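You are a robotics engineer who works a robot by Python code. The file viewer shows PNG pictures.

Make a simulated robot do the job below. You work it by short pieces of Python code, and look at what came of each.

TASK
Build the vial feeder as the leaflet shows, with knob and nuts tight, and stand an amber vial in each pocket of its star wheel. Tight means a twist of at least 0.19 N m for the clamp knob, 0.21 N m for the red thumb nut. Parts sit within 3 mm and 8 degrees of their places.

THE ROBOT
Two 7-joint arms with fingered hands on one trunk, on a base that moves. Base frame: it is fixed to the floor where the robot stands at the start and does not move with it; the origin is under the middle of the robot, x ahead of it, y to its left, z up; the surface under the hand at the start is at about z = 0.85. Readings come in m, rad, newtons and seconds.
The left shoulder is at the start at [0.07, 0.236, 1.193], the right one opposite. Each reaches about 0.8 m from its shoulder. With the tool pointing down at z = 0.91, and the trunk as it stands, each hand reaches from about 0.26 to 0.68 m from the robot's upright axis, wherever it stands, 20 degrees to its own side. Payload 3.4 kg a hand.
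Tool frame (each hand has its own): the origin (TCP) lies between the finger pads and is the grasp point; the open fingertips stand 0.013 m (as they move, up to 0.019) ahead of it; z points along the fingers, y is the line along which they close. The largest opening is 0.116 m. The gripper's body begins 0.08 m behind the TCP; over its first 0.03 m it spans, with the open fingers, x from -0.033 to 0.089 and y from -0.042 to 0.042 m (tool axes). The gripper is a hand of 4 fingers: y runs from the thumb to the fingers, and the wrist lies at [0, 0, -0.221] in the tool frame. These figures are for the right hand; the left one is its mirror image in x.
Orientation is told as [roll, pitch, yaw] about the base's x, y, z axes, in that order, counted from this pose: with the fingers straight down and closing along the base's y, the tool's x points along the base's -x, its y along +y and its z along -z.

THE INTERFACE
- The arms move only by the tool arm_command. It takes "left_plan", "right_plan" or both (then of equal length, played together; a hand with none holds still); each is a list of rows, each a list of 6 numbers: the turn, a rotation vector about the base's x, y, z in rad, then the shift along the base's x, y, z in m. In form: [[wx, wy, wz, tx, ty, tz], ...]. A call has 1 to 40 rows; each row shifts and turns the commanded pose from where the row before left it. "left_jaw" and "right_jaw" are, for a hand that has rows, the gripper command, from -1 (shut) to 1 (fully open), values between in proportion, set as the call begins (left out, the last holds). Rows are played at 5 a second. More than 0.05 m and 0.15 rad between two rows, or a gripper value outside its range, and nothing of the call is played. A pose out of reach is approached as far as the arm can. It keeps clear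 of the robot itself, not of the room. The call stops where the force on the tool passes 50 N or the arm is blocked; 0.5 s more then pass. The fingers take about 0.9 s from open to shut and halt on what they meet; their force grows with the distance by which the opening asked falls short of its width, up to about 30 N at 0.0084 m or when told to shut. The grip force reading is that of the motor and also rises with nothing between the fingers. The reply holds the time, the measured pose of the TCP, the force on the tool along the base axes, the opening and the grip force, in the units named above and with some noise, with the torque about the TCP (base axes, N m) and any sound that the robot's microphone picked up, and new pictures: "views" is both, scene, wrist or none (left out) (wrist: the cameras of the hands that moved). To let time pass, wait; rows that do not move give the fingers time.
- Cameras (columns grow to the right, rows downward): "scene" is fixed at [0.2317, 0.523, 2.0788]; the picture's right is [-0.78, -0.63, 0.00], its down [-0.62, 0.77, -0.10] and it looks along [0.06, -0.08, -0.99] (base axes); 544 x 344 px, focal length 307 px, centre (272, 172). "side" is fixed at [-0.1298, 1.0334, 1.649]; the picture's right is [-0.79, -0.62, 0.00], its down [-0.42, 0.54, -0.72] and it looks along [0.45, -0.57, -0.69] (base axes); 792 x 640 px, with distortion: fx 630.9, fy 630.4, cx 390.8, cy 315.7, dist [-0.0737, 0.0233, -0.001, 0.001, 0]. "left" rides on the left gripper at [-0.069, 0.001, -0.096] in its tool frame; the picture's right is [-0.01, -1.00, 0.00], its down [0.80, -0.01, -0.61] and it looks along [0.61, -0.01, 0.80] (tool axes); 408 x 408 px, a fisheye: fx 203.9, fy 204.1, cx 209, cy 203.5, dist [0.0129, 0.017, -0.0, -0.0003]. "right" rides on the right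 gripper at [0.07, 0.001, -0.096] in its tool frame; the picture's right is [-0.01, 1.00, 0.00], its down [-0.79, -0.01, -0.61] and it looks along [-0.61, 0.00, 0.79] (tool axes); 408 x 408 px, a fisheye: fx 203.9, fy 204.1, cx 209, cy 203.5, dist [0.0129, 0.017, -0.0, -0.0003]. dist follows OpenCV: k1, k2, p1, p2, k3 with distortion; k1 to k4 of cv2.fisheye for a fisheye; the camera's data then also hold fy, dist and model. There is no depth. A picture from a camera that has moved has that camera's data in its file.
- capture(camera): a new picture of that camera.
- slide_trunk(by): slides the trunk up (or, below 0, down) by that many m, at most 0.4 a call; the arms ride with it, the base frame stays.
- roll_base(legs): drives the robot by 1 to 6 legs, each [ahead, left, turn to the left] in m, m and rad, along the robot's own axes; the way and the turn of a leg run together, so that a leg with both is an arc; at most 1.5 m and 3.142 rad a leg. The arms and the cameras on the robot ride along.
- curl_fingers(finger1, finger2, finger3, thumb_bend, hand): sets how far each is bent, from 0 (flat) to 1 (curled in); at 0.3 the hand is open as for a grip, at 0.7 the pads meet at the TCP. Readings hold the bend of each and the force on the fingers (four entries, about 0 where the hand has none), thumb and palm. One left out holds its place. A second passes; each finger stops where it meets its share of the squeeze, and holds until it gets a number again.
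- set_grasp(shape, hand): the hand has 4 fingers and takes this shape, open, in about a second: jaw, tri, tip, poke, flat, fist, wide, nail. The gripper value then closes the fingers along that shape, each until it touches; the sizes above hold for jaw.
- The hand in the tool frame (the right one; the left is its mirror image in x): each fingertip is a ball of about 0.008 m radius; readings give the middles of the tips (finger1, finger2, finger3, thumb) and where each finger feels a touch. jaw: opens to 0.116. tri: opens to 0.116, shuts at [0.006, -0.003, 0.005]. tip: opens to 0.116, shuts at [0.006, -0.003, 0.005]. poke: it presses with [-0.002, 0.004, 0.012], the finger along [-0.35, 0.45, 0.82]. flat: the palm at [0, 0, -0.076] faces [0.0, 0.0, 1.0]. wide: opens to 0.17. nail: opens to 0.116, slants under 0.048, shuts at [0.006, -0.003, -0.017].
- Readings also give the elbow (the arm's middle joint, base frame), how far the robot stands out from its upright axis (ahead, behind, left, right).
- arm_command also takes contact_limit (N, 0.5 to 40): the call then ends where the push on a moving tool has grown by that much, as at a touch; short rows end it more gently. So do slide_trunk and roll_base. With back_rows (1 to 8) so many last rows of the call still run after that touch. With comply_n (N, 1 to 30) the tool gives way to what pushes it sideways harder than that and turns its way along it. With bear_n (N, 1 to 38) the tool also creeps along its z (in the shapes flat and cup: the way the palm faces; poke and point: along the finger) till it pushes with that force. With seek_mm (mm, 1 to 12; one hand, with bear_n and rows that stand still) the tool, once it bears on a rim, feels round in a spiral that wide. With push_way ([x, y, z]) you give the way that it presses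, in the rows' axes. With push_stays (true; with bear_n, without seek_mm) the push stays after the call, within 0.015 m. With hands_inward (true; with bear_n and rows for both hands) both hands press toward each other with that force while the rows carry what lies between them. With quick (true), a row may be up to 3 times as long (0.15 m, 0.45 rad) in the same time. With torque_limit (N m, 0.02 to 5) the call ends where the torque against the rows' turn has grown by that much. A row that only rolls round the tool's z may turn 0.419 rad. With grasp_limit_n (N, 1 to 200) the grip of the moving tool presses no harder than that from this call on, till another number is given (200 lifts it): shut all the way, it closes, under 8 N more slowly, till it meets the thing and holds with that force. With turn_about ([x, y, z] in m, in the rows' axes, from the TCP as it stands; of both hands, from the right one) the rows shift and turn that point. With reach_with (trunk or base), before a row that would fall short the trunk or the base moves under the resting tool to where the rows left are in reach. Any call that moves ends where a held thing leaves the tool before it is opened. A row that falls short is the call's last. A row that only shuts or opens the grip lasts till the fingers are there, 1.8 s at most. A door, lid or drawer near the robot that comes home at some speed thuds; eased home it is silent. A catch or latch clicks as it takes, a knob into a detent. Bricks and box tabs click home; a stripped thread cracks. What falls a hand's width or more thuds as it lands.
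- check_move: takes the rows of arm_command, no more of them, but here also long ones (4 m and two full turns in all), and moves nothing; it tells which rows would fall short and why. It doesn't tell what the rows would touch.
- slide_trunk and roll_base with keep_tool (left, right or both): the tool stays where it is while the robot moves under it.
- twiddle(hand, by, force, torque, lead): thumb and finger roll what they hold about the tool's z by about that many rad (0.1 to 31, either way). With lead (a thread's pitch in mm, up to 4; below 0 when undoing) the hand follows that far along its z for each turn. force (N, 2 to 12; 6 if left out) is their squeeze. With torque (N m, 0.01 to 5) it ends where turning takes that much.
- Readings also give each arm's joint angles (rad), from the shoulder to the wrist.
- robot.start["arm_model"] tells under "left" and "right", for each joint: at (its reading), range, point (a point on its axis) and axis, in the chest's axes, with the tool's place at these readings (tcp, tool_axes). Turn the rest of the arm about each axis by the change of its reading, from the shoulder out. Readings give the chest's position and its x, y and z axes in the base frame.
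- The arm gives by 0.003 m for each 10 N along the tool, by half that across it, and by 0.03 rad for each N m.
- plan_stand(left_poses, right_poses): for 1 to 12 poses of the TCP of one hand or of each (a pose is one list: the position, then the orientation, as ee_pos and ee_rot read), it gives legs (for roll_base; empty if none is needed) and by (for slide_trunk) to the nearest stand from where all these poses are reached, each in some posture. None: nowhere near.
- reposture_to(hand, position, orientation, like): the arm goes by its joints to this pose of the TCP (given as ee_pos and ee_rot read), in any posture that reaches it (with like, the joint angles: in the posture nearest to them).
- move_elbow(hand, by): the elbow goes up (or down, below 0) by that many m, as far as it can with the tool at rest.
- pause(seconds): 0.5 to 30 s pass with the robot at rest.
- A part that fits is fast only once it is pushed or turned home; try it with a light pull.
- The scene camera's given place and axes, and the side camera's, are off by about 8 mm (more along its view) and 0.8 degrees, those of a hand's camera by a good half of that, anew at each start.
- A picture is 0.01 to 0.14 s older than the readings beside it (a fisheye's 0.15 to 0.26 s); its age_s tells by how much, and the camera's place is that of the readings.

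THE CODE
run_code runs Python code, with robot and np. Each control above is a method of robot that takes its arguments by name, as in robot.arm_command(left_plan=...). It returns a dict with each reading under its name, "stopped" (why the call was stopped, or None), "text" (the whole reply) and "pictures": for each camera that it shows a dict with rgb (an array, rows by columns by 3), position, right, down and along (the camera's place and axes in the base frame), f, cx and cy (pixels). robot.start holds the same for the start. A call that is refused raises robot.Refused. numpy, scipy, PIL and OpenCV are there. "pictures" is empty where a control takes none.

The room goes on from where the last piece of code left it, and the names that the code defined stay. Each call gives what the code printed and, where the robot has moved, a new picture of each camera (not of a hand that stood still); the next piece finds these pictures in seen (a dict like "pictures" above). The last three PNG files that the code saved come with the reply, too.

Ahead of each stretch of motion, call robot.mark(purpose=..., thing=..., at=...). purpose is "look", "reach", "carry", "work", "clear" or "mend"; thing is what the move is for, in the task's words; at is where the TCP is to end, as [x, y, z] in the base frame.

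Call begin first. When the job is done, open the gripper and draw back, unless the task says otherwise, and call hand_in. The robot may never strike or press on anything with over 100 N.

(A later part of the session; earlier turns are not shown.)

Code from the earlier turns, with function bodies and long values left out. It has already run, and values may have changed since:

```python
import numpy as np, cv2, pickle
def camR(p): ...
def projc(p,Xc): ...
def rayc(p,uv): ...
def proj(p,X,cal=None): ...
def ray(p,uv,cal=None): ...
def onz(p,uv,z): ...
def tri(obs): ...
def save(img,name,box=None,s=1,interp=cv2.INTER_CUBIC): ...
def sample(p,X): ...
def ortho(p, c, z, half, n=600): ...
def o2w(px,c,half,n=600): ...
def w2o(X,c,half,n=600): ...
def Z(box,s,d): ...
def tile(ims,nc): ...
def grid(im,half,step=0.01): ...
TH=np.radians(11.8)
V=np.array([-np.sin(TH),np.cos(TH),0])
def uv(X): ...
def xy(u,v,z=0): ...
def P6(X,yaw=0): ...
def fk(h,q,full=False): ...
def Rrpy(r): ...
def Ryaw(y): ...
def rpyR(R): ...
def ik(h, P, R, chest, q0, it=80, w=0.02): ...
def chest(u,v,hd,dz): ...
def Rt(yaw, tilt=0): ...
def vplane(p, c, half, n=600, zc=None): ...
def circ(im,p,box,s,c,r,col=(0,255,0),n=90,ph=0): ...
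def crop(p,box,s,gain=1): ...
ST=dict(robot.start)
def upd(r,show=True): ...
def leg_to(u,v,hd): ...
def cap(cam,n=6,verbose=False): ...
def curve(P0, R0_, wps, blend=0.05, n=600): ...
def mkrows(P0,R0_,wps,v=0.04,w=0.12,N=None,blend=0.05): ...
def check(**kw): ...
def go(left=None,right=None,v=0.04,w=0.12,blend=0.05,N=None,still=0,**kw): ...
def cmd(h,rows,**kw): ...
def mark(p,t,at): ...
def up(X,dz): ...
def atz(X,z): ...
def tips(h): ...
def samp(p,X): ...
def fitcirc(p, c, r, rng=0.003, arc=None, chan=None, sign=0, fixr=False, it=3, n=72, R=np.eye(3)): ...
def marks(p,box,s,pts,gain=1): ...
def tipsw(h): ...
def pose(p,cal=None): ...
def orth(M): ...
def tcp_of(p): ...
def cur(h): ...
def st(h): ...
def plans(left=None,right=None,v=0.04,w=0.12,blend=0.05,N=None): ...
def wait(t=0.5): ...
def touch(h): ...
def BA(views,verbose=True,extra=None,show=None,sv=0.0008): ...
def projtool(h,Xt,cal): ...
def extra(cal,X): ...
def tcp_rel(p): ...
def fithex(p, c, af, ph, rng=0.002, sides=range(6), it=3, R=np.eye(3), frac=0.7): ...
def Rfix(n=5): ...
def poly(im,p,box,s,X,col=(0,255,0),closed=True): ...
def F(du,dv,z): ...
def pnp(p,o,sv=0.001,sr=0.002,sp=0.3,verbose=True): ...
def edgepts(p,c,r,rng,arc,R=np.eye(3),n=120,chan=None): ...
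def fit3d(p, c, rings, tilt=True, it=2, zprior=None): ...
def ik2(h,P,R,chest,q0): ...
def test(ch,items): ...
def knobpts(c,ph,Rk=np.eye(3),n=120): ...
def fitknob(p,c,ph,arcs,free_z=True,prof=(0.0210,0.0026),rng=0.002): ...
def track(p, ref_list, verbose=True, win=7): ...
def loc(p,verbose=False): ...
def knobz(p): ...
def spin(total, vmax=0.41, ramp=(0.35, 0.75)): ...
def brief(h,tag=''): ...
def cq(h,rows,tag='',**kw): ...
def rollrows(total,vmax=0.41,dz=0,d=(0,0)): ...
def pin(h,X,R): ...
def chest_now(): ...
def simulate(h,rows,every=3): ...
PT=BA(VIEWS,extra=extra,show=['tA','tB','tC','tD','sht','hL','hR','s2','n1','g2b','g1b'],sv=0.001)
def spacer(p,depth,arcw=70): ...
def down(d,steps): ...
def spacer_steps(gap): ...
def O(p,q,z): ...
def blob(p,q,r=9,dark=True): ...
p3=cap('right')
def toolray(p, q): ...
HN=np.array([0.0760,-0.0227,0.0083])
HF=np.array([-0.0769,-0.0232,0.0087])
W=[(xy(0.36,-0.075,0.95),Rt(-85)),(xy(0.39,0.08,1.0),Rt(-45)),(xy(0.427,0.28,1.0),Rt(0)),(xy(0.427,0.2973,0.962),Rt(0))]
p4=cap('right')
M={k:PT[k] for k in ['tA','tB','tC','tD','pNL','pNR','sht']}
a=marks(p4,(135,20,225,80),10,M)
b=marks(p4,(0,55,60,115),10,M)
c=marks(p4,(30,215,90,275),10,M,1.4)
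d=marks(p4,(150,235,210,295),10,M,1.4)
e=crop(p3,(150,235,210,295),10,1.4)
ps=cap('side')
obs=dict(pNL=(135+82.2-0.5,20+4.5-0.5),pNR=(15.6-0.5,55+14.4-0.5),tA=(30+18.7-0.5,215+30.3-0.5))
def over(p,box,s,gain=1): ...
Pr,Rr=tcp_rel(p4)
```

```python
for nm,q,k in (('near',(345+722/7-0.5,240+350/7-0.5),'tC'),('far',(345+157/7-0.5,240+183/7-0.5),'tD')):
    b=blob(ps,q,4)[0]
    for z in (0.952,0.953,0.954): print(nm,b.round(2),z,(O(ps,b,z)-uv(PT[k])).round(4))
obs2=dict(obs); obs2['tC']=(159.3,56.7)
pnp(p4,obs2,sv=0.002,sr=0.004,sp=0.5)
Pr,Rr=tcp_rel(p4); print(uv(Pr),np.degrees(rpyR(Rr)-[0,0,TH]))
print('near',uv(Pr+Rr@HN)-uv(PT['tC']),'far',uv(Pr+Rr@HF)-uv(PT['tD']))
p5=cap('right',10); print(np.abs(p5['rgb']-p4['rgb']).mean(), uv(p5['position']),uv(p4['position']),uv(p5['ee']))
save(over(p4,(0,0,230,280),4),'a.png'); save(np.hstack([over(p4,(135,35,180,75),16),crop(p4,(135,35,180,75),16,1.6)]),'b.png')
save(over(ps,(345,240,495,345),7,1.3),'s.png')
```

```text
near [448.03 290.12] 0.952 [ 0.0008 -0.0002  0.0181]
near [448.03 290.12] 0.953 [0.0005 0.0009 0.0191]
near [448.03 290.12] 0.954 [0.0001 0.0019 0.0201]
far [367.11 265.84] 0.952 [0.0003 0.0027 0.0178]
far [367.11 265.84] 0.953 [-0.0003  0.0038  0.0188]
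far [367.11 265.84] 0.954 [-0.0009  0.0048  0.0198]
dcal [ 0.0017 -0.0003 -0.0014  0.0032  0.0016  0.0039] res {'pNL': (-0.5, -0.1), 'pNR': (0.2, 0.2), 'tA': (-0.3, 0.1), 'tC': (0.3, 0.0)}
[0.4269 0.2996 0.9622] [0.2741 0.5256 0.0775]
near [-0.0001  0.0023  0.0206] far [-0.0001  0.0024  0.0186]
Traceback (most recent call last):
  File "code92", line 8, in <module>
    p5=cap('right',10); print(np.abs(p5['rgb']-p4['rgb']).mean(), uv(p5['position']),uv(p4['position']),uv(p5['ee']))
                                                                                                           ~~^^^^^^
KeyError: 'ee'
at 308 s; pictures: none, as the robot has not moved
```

```python
save(over(p4,(0,0,230,280),4),'a.png'); save(np.hstack([over(p4,(135,35,180,75),16),crop(p4,(135,35,180,75),16,1.6)]),'b.png')
save(over(ps,(345,240,495,345),7,1.3),'s.png')
print(uv(np.mean([cur('right')[0] for i in range(10)],0)))
```

```text
[0.4283 0.2977 0.9615]
at 308 s; pictures: a.png, b.png, s.png
```

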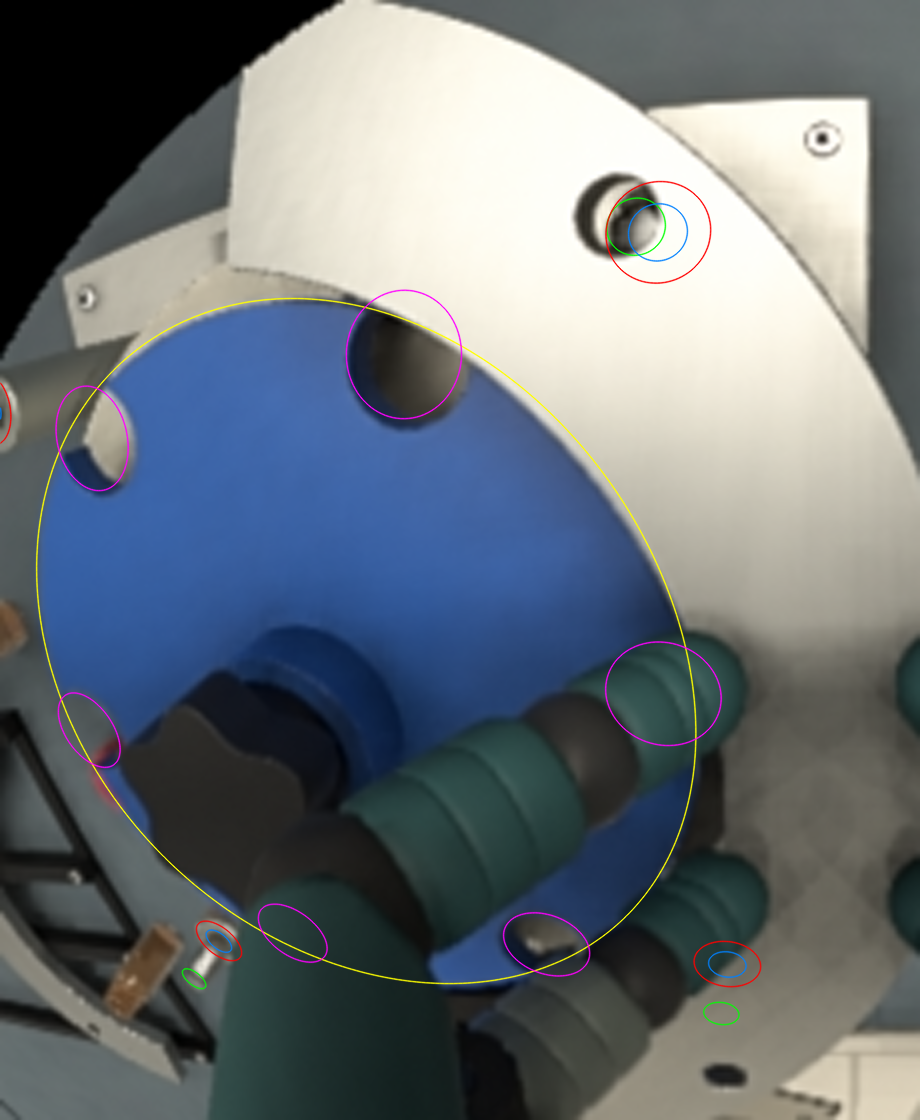

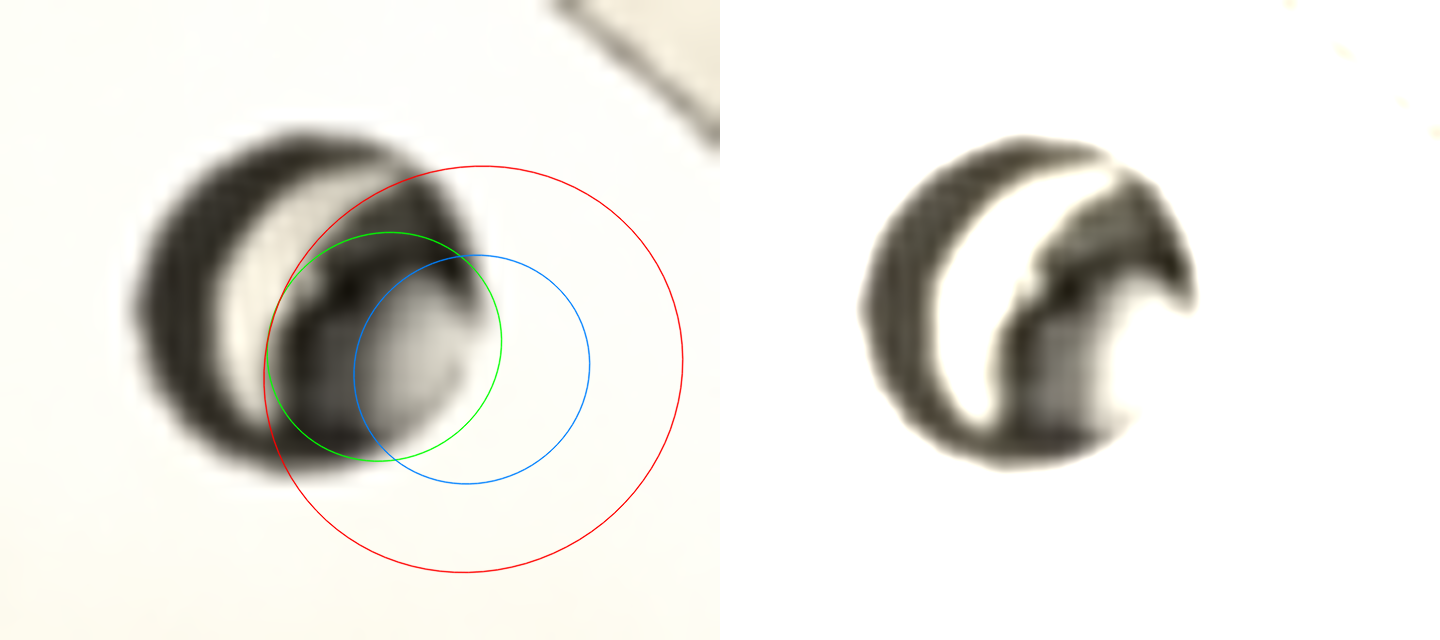

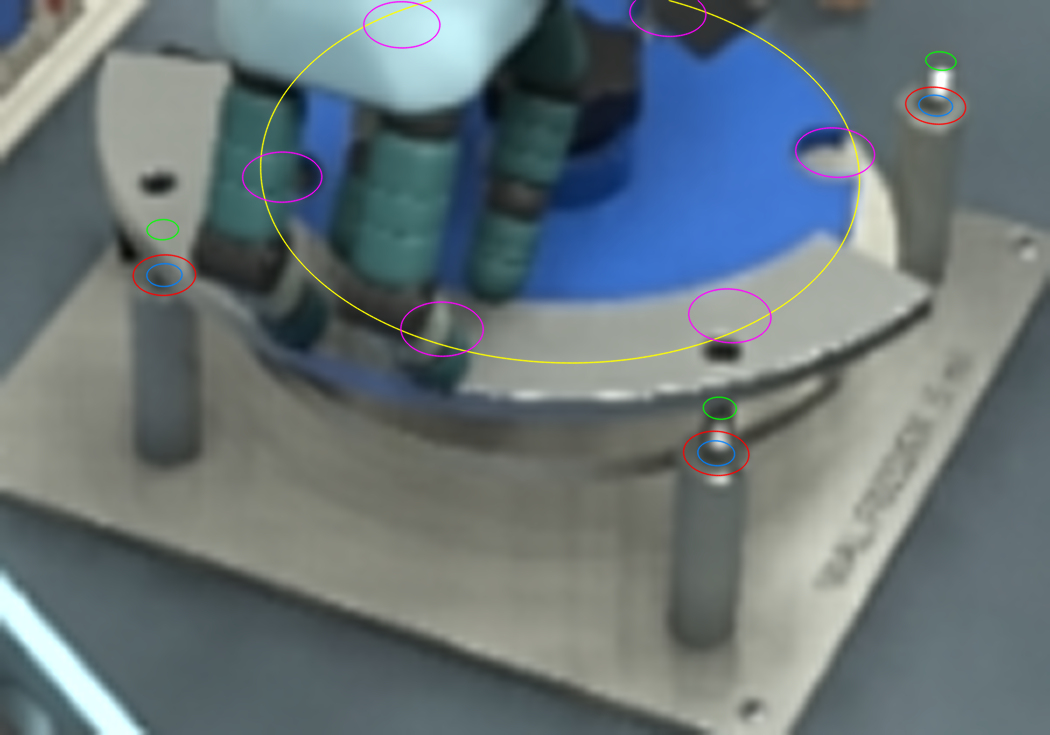

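```python
d=xy(-0.0002,-0.0019)
rows=down(d,[0.004,0.004,0.002,0.001,0.001,0.001,0.001,0.001,0.001,0.002,0.002]); rows[0][:3]=list(-np.radians(0.6)*V)
mark('carry','arc guide',xy(0.427,0.2973,0.937))
r=cq('right',rows,contact_limit=1.5)
st('right')
p5=cap('right'); ps=cap('side')
save(crop(p5,(0,0,408,408),2.5),'r.png'); save(over(ps,(345,240,495,345),7,1.3),'s.png')
print(ST['right_touch'])
```

```text
t 309.6 stop stopped in row 7 (right hand): the force on the tool changed by as muc z 0.9504 q7 -0.113 F [1.9, 0.6, -2.6] T [0.06, 0.0, 0.0] gap 0.0267 grip 19.8 ff [12.5, 13.0, 13.2, 0.0, 13.1, 0.1] 
   {'stopped in row 7 (right hand)': "the force on the tool changed by as much as was asked; the commanded pose now lies on the row's line, as far along as the tool got"}
right uvz [0.4262 0.2961 0.9498] rpy [-0.  -0.2  0.2] (ee-cam [ 0.0001 -0.0007  0.0006] ) F [1.9, 0.6, -2.6] T [0.06, 0.0, 0.0] gap 0.0267 grip 19.8 ff [12.5, 13.0, 13.2, 0.0, 13.1, 0.1] 
   q [1.501, 0.065, -1.567, 1.531, 1.496, -1.564, -0.113] elb [ 0.36 -0.    1.18]
[[0.0133, 0.0175, 0.0105], [-0.0152, 0.0183, 0.0116], [-0.0232, -0.0197, 0.0118], [0.0237, -0.0193, 0.0124]]
at 310 s; pictures: scene, right, side, r.png, s.png
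```

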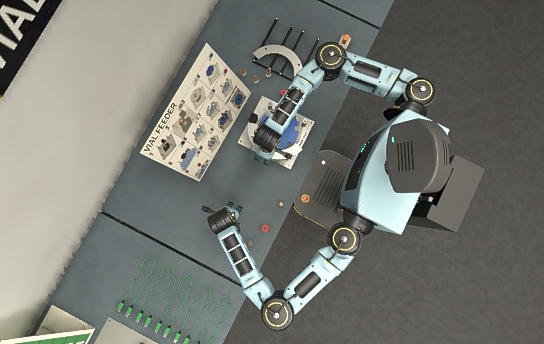

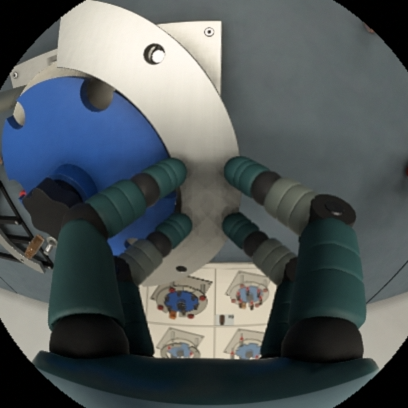

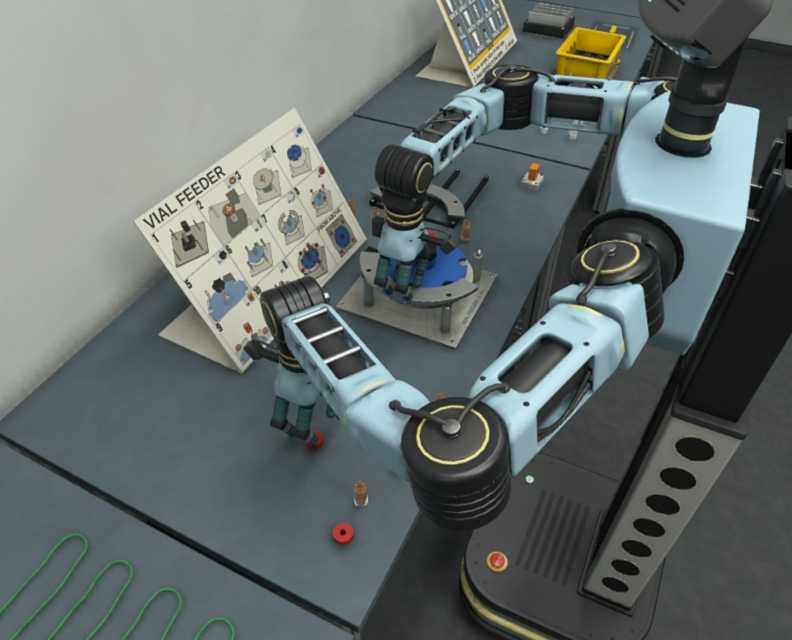

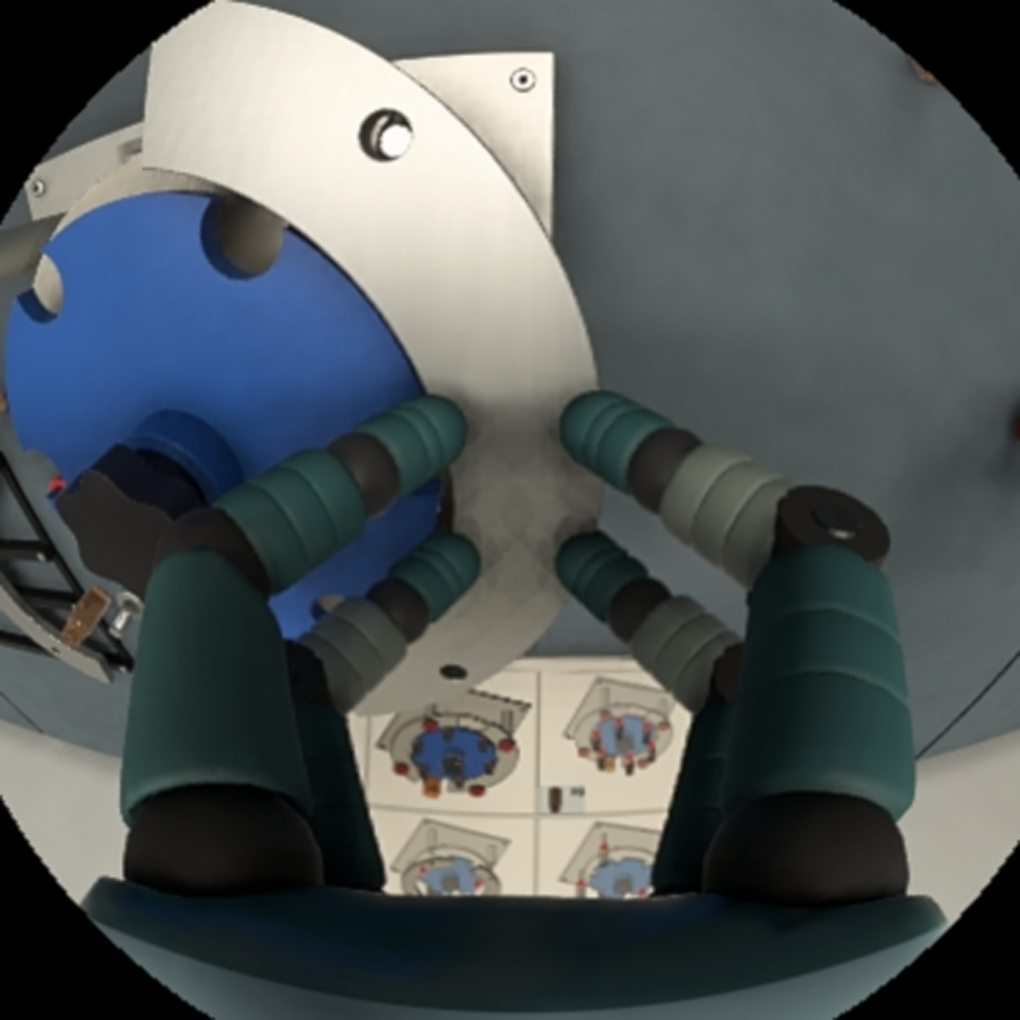

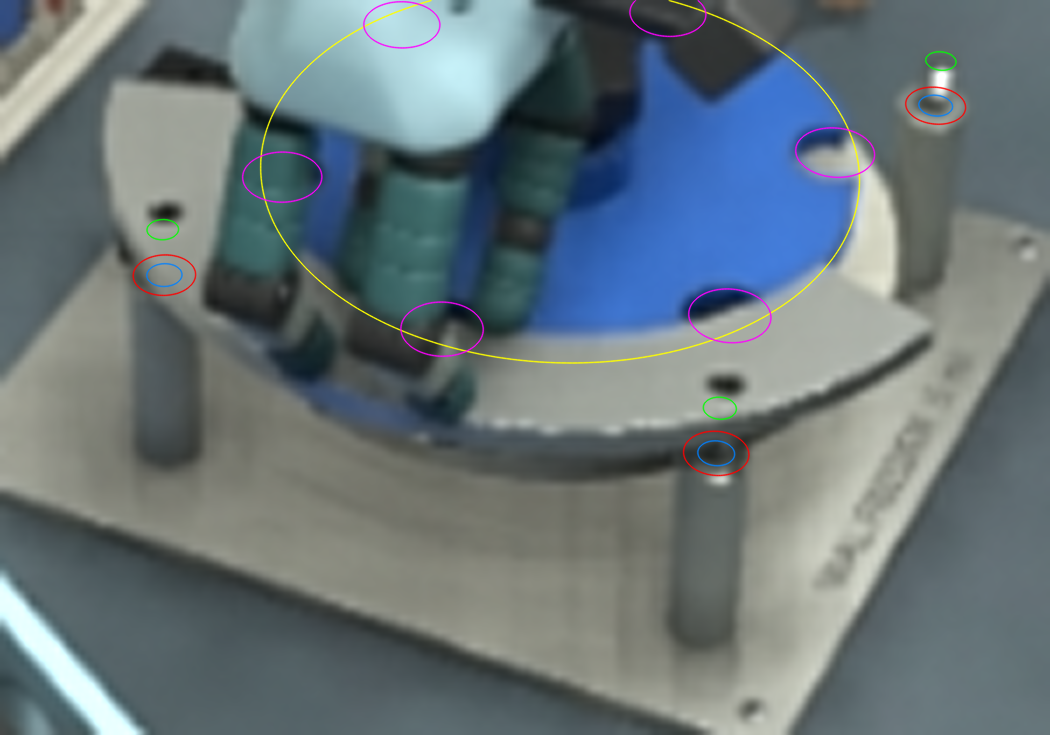

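```python
d=xy(0.0008,0.0002)
rows=down(d,[0.0,0.001,0.001,0.001,0.0015,0.0015,0.002,0.002,0.002])
r=cq('right',rows,contact_limit=3.5)
st('right')
p6=cap('right'); ps=cap('side')
save(np.hstack([crop(p5,(135,35,180,75),12),crop(p6,(135,35,180,75),12),crop(p6,(160,250,205,290),12)]),'r.png'); save(over(ps,(345,240,495,345),7,1.3),'s.png')
print(ST['right_touch'])
```

```text
t 311.8 stop  z 0.9385 q7 -0.119 F [-0.1, -0.3, -2.1] T [0.07, 0.06, -0.02] gap 0.0267 grip 19.9 ff [12.4, 13.1, 13.7, 0.1, 12.9, 0.1] 
right uvz [0.4275 0.2967 0.9387] rpy [-0.1 -0.2  0.2] (ee-cam [-0.0005  0.0001 -0.0002] ) F [-0.1, -0.3, -2.1] T [0.07, 0.06, -0.02] gap 0.0267 grip 19.9 ff [12.4, 13.1, 13.7, 0.1, 12.9, 0.1] 
   q [1.482, 0.059, -1.581, 1.517, 1.477, -1.548, -0.119] elb [ 0.36 -0.    1.17]
[[0.0139, 0.0179, 0.0109], [-0.0143, 0.0179, 0.0119], [-0.0226, -0.0193, 0.0127], [0.0226, -0.0182, 0.0117]]
at 312 s; pictures: scene, right, side, r.png, s.png
```

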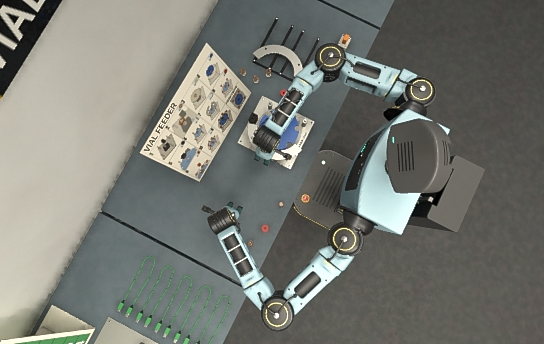

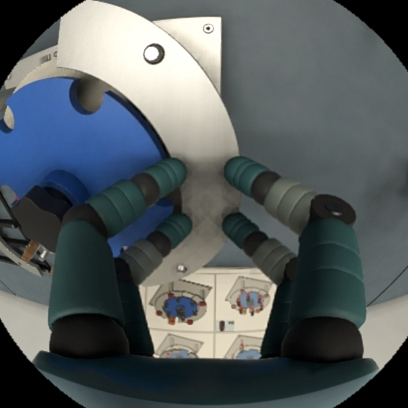

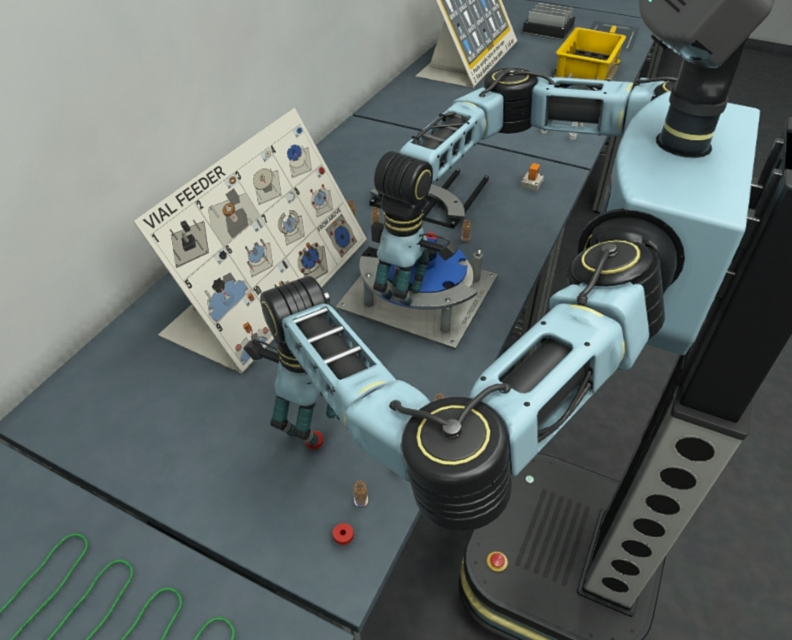

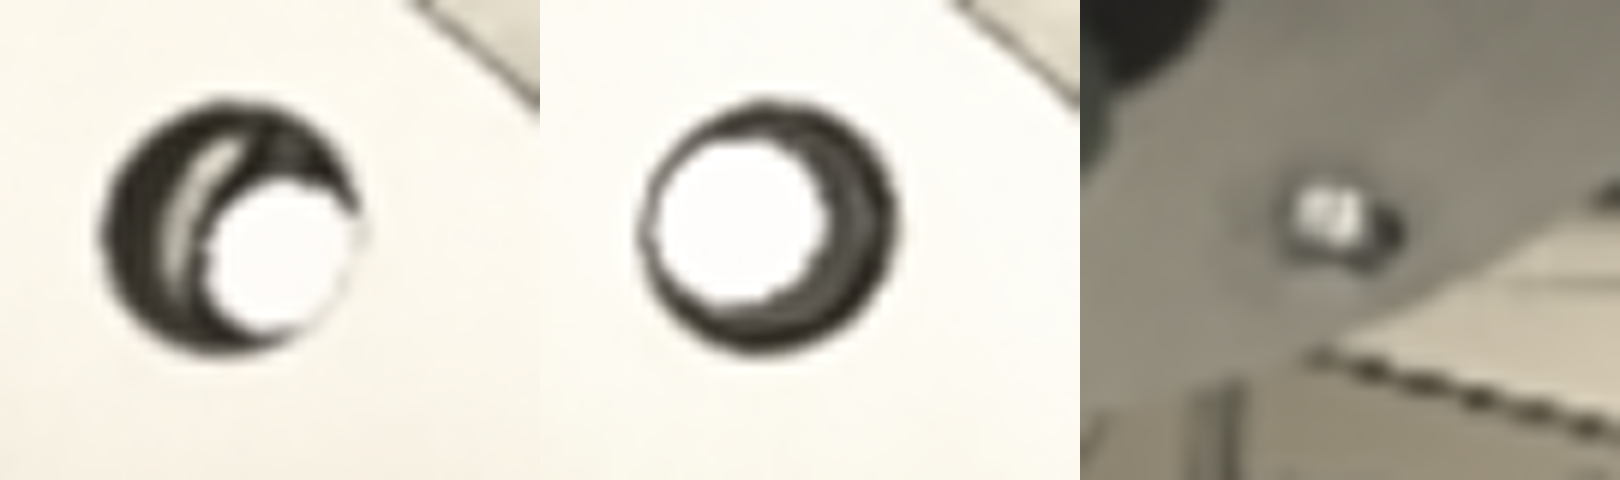

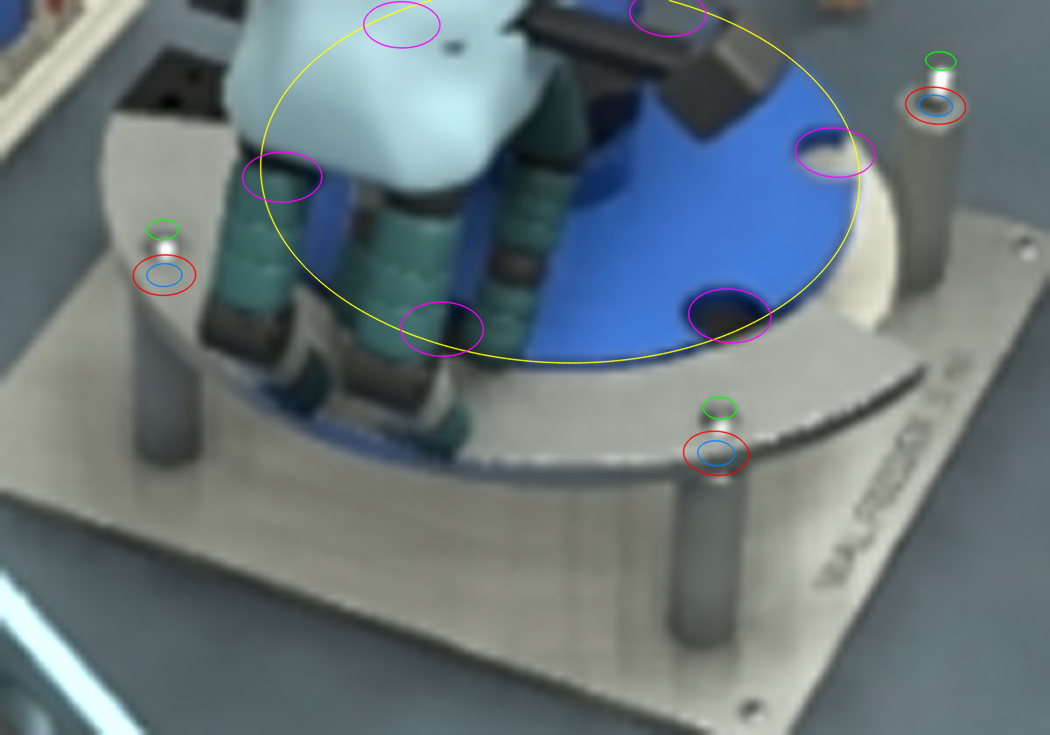

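```python
r=cq('right',down([0,0],[0.0015,0.001,0.001,0.001,0.001]),contact_limit=3.0)
st('right')
P,R=cur('right')
mark('clear','arc guide',P+[0,0,0.02])
r=cq('right',[[0]*6,[0,0,0,0,0,0.001],[0,0,0,0,0,0.002],[0,0,0,0,0,0.005],[0,0,0,0,0,0.01]],jaw=-0.27)
p7=cap('right'); ps=cap('side')
save(crop(p7,(0,0,408,408),2),'r.png'); save(over(ps,(345,240,495,345),7,1.3),'s.png')
```

```text
t 313.1 stop stopped in row 4 (right hand): the force on the tool changed by as muc z 0.9362 q7 -0.119 F [-0.6, -0.6, -0.6] T [0.06, -0.1, -0.05] gap 0.0268 grip 19.9 ff [12.1, 13.5, 13.9, 0.1, 12.7, 0.0] 
   {'stopped in row 4 (right hand)': "the force on the tool changed by as much as was asked; the commanded pose now lies on the row's line, as far along as the tool got"}
right uvz [0.4285 0.2957 0.9356] rpy [-0.2 -0.4  0.2] (ee-cam [-0.0015  0.0004  0.0006] ) F [-0.6, -0.6, -0.6] T [0.06, -0.1, -0.05] gap 0.0268 grip 19.9 ff [12.1, 13.5, 13.9, 0.1, 12.7, 0.0] 
   q [1.48, 0.059, -1.585, 1.517, 1.471, -1.545, -0.119] elb [ 0.36 -0.    1.17]
 t 315.3 stop  z 0.9547 q7 -0.117 F [0.5, 0.2, 0.3] T [0.02, 0.01, 0.04] gap 0.0419 grip 0.0 ff [0.0, 0.1, 0.0, 0.0, 0.0, 0.1]
at 315 s; pictures: scene, right, side, r.png, s.png
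```

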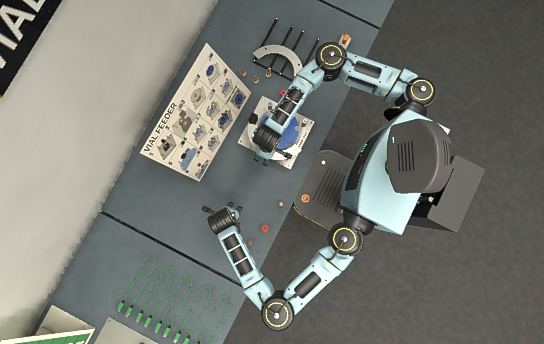

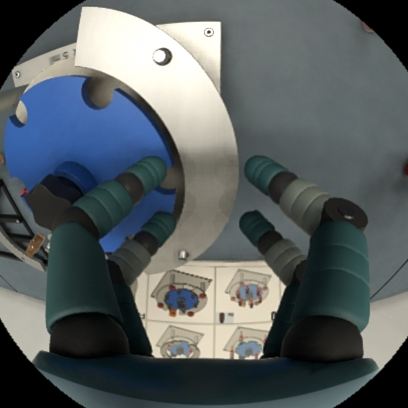

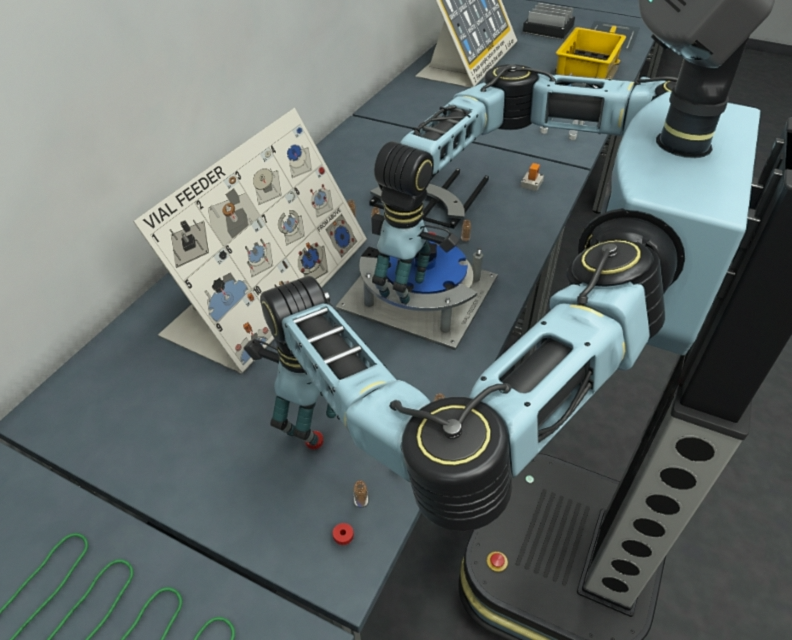

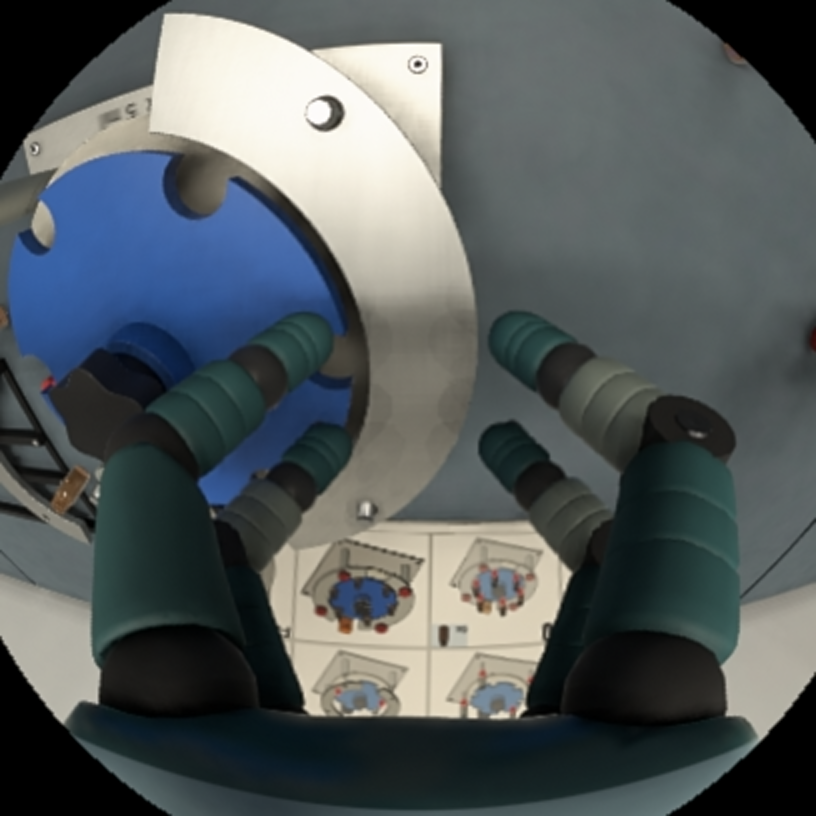

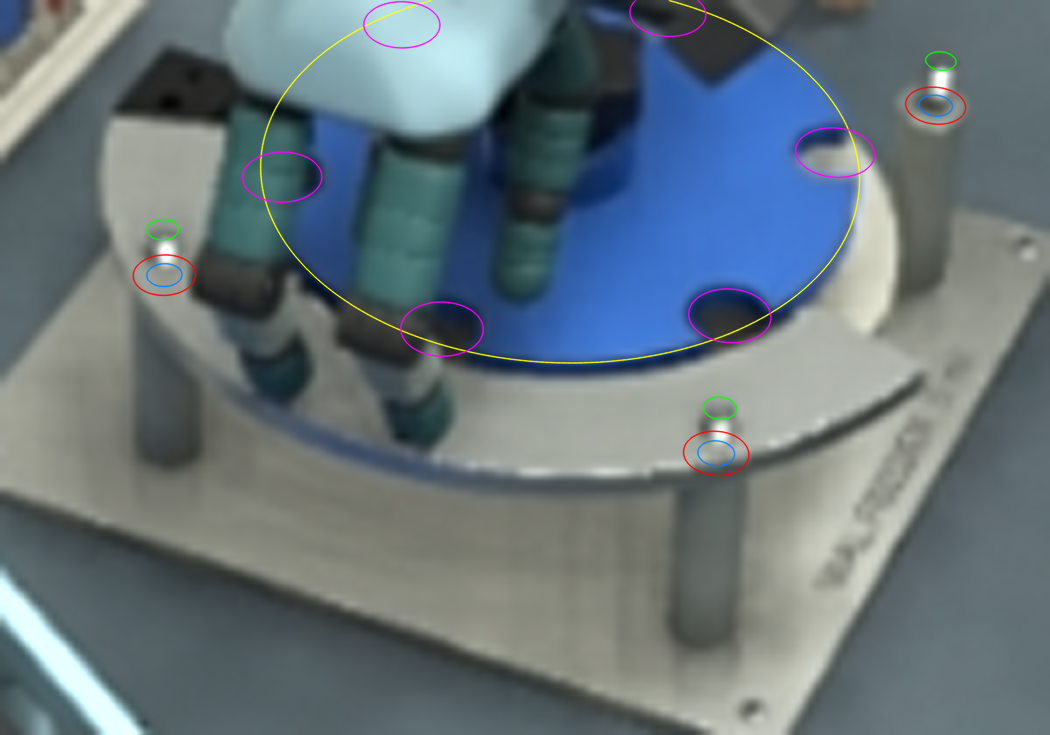

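```python
W=[(xy(0.432,0.28,0.995),Rt(0)),(xy(0.50,0.08,0.995),Rt(0)),(xy(0.5562,-0.1166,0.94),Rt(0)),(xy(0.5562,-0.1166,0.892),Rt(0))]
check(right=W)
mark('reach','arc guide',xy(0.5562,-0.1166,0.877))
go(right=W,still=2,right_jaw=-0.17)
p8=cap('right')
save(marks(p8,(0,0,408,408),2.5,{k:PT[k] for k in ['g1a','g1b','r1','r3','r4','r5','r7','r8','n1']}),'r.png')
ps9=cap('side'); save(over(ps9,(345,220,495,345),7,1.3),'s.png')
```

```text
15 rows; every row is in reach
right fingertips at the last pose, as now bent (base frame): [[0.545, 0.026, 0.888], [0.582, 0.034, 0.887], [0.594, -0.023, 0.888], [0.557, -0.031, 0.887]]
t 319.2 stopped: None
right uvz [ 0.5584 -0.1147  0.8913] rpy [-0.  -0.3 -0.3] (ee-cam [-0.0003 -0.0012 -0.    ] ) F [-0.1, 0.0, 0.0] T [0.0, 0.0, -0.01] gap 0.048 grip 0.0 ff [0.0, 0.0, 0.0, 0.1, 0.0, 0.1] 
   q [1.382, 0.916, -1.541, 1.349, 1.482, -1.422, -1.133] elb [ 0.27 -0.22  1.16]
at 319 s; pictures: scene, right, side, r.png, s.png
```

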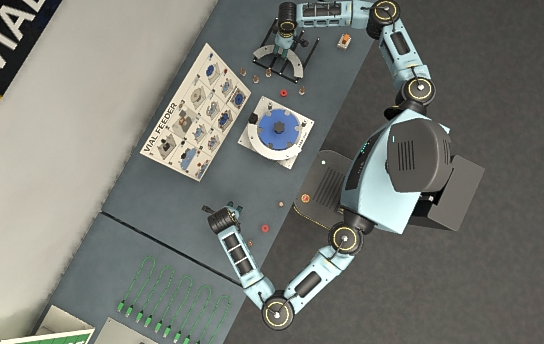

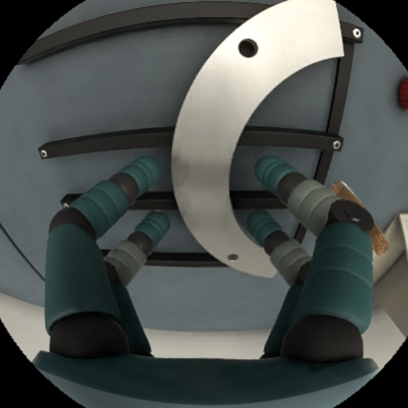

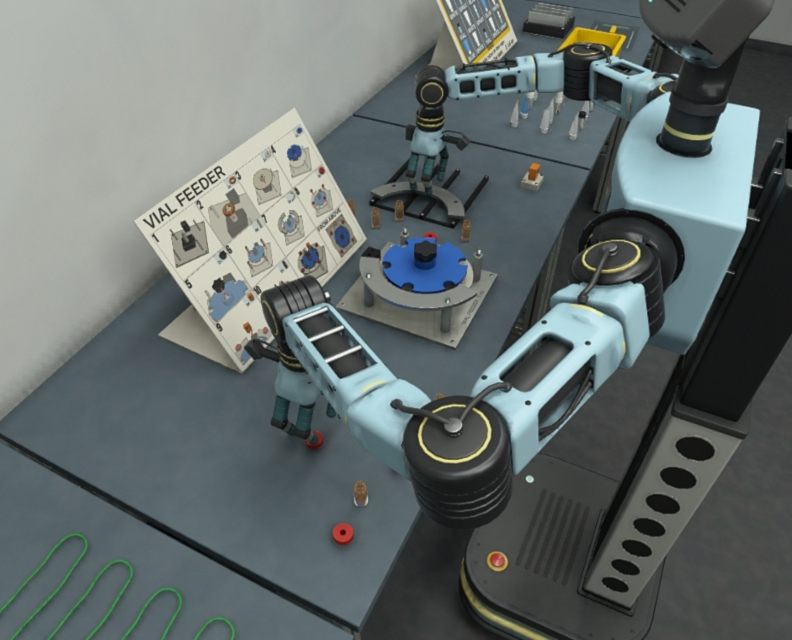

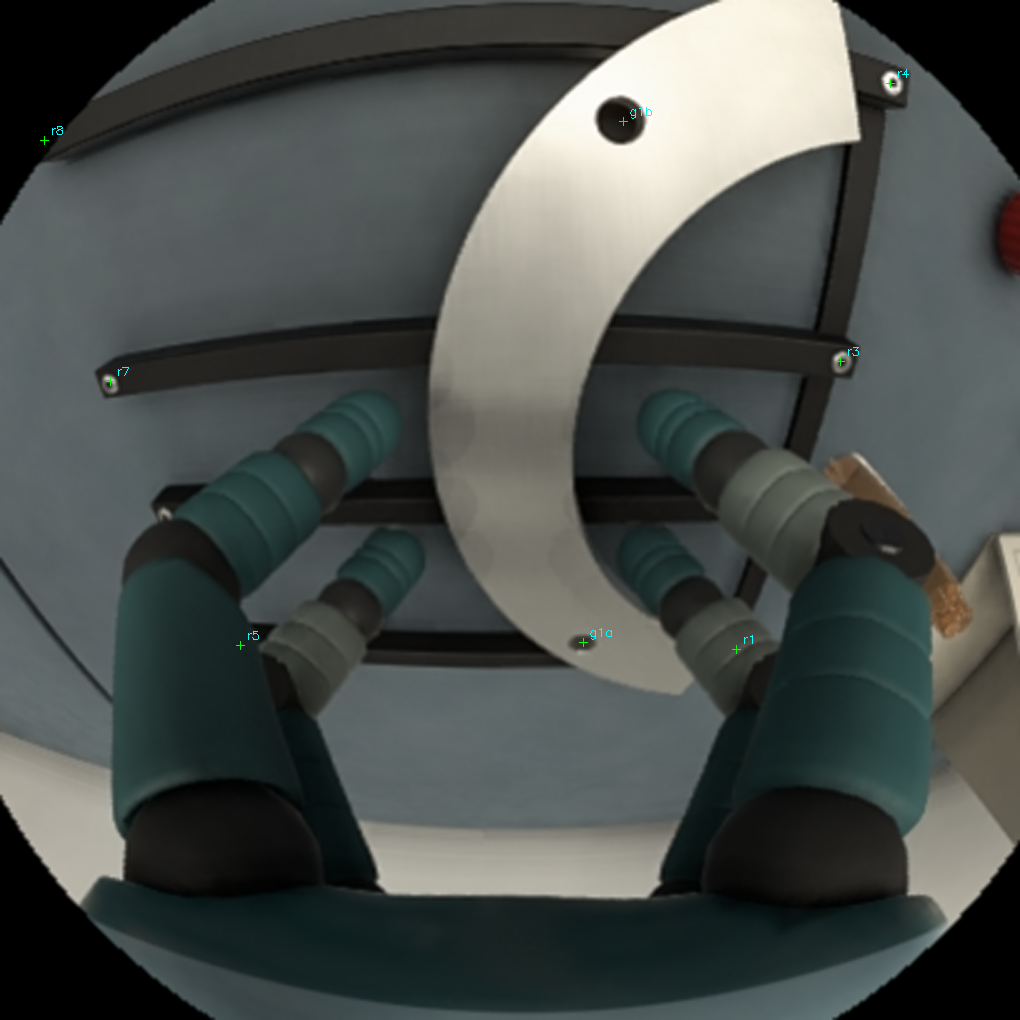

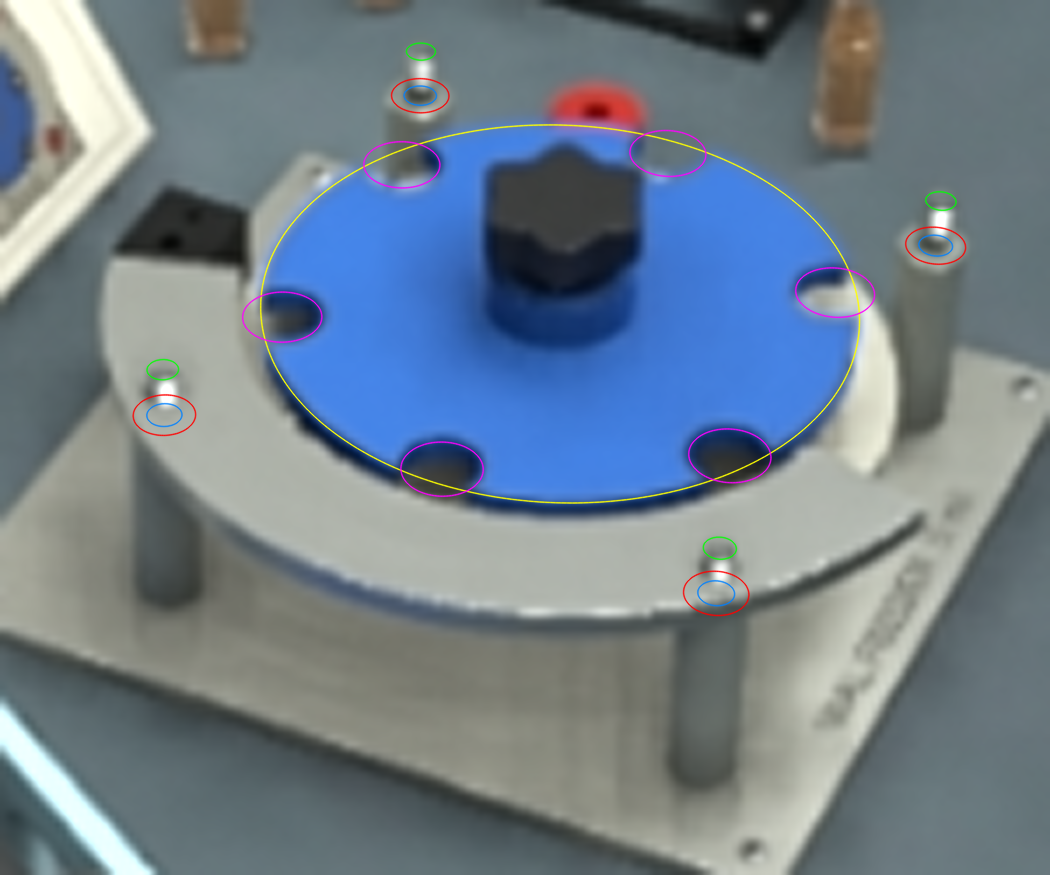

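```python
d=xy(-0.0024,-0.0024)
rows=down(d,[0.005,0.004,0.003,0.0015,0.001,0.0005]); rows[0][:3]=list(np.radians(0.25)*V+[0,0,np.radians(0.2)])
r=cq('right',rows,contact_limit=2.0); st('right')
r=cq('right',[[0]*6],jaw=-1,grasp_limit_n=20)
print(tips('right'),ST['right_touch'])
p1=cap('right')
P,R=cur('right')
mark('carry','arc guide',P+[0,0,0.024])
if ST['right_finger_gap']>0.025:
    r=cq('right',[[0,0,0,0,0,z] for z in (0.003,0.005,0.008,0.008,0,0)])
    print(tips('right'),ST['right_touch'])
p2=cap('right')
save(np.hstack([crop(p1,(0,0,408,408),2),crop(p2,(0,0,408,408),2)]),'r.png')
```

```text
t 320.9 stop  z 0.877 q7 -1.145 F [0.1, -0.3, 1.5] T [0.01, 0.03, -0.02] gap 0.048 grip 0.1 ff [0.0, 0.0, 0.0, 0.0, 0.1, 0.1] 
right uvz [ 0.5554 -0.1171  0.8769] rpy [-0.1 -0.1  0.1] (ee-cam [-0.0005  0.      0.0001] ) F [0.1, -0.3, 1.5] T [0.01, 0.03, -0.02] gap 0.048 grip 0.1 ff [0.0, 0.0, 0.0, 0.0, 0.1, 0.1] 
   q [1.354, 0.918, -1.545, 1.344, 1.471, -1.395, -1.145] elb [ 0.27 -0.22  1.16]
 t 322.6 stop  z 0.8798 q7 -1.147 F [-0.2, -0.8, 7.3] T [0.03, 0.04, 0.07] gap 0.0261 grip 20.1 ff [21.1, 20.4, 19.0, 0.0, 18.1, 0.0] 
[[ 0.0185  0.0177  0.0027]
 [-0.0191  0.0168  0.0028]
 [-0.0192 -0.0173  0.0031]
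 [ 0.0189 -0.0177  0.0032]] [[0.0223, 0.0192, 0.011], [-0.0216, 0.0179, 0.0123], [-0.0152, -0.0181, 0.0121], [0.0149, -0.0176, 0.0123]]
 t 324.2 stop  z 0.9014 q7 -1.14 F [-0.3, 0.1, -1.5] T [-0.05, -0.03, -0.02] gap 0.0246 grip 20.1 ff [18.0, 17.6, 17.0, 0.0, 14.8, 0.0] 
[[ 0.0185  0.0177  0.0027]
 [-0.0183  0.0172  0.004 ]
 [-0.0192 -0.0173  0.0031]
 [ 0.0186 -0.0153  0.003 ]] [[0.0223, 0.0205, 0.0116], [-0.0223, 0.019, 0.0117], [-0.0132, -0.0177, 0.0118], [0.0149, -0.0184, 0.0121]]
at 324 s; pictures: scene, right, side, r.png
```

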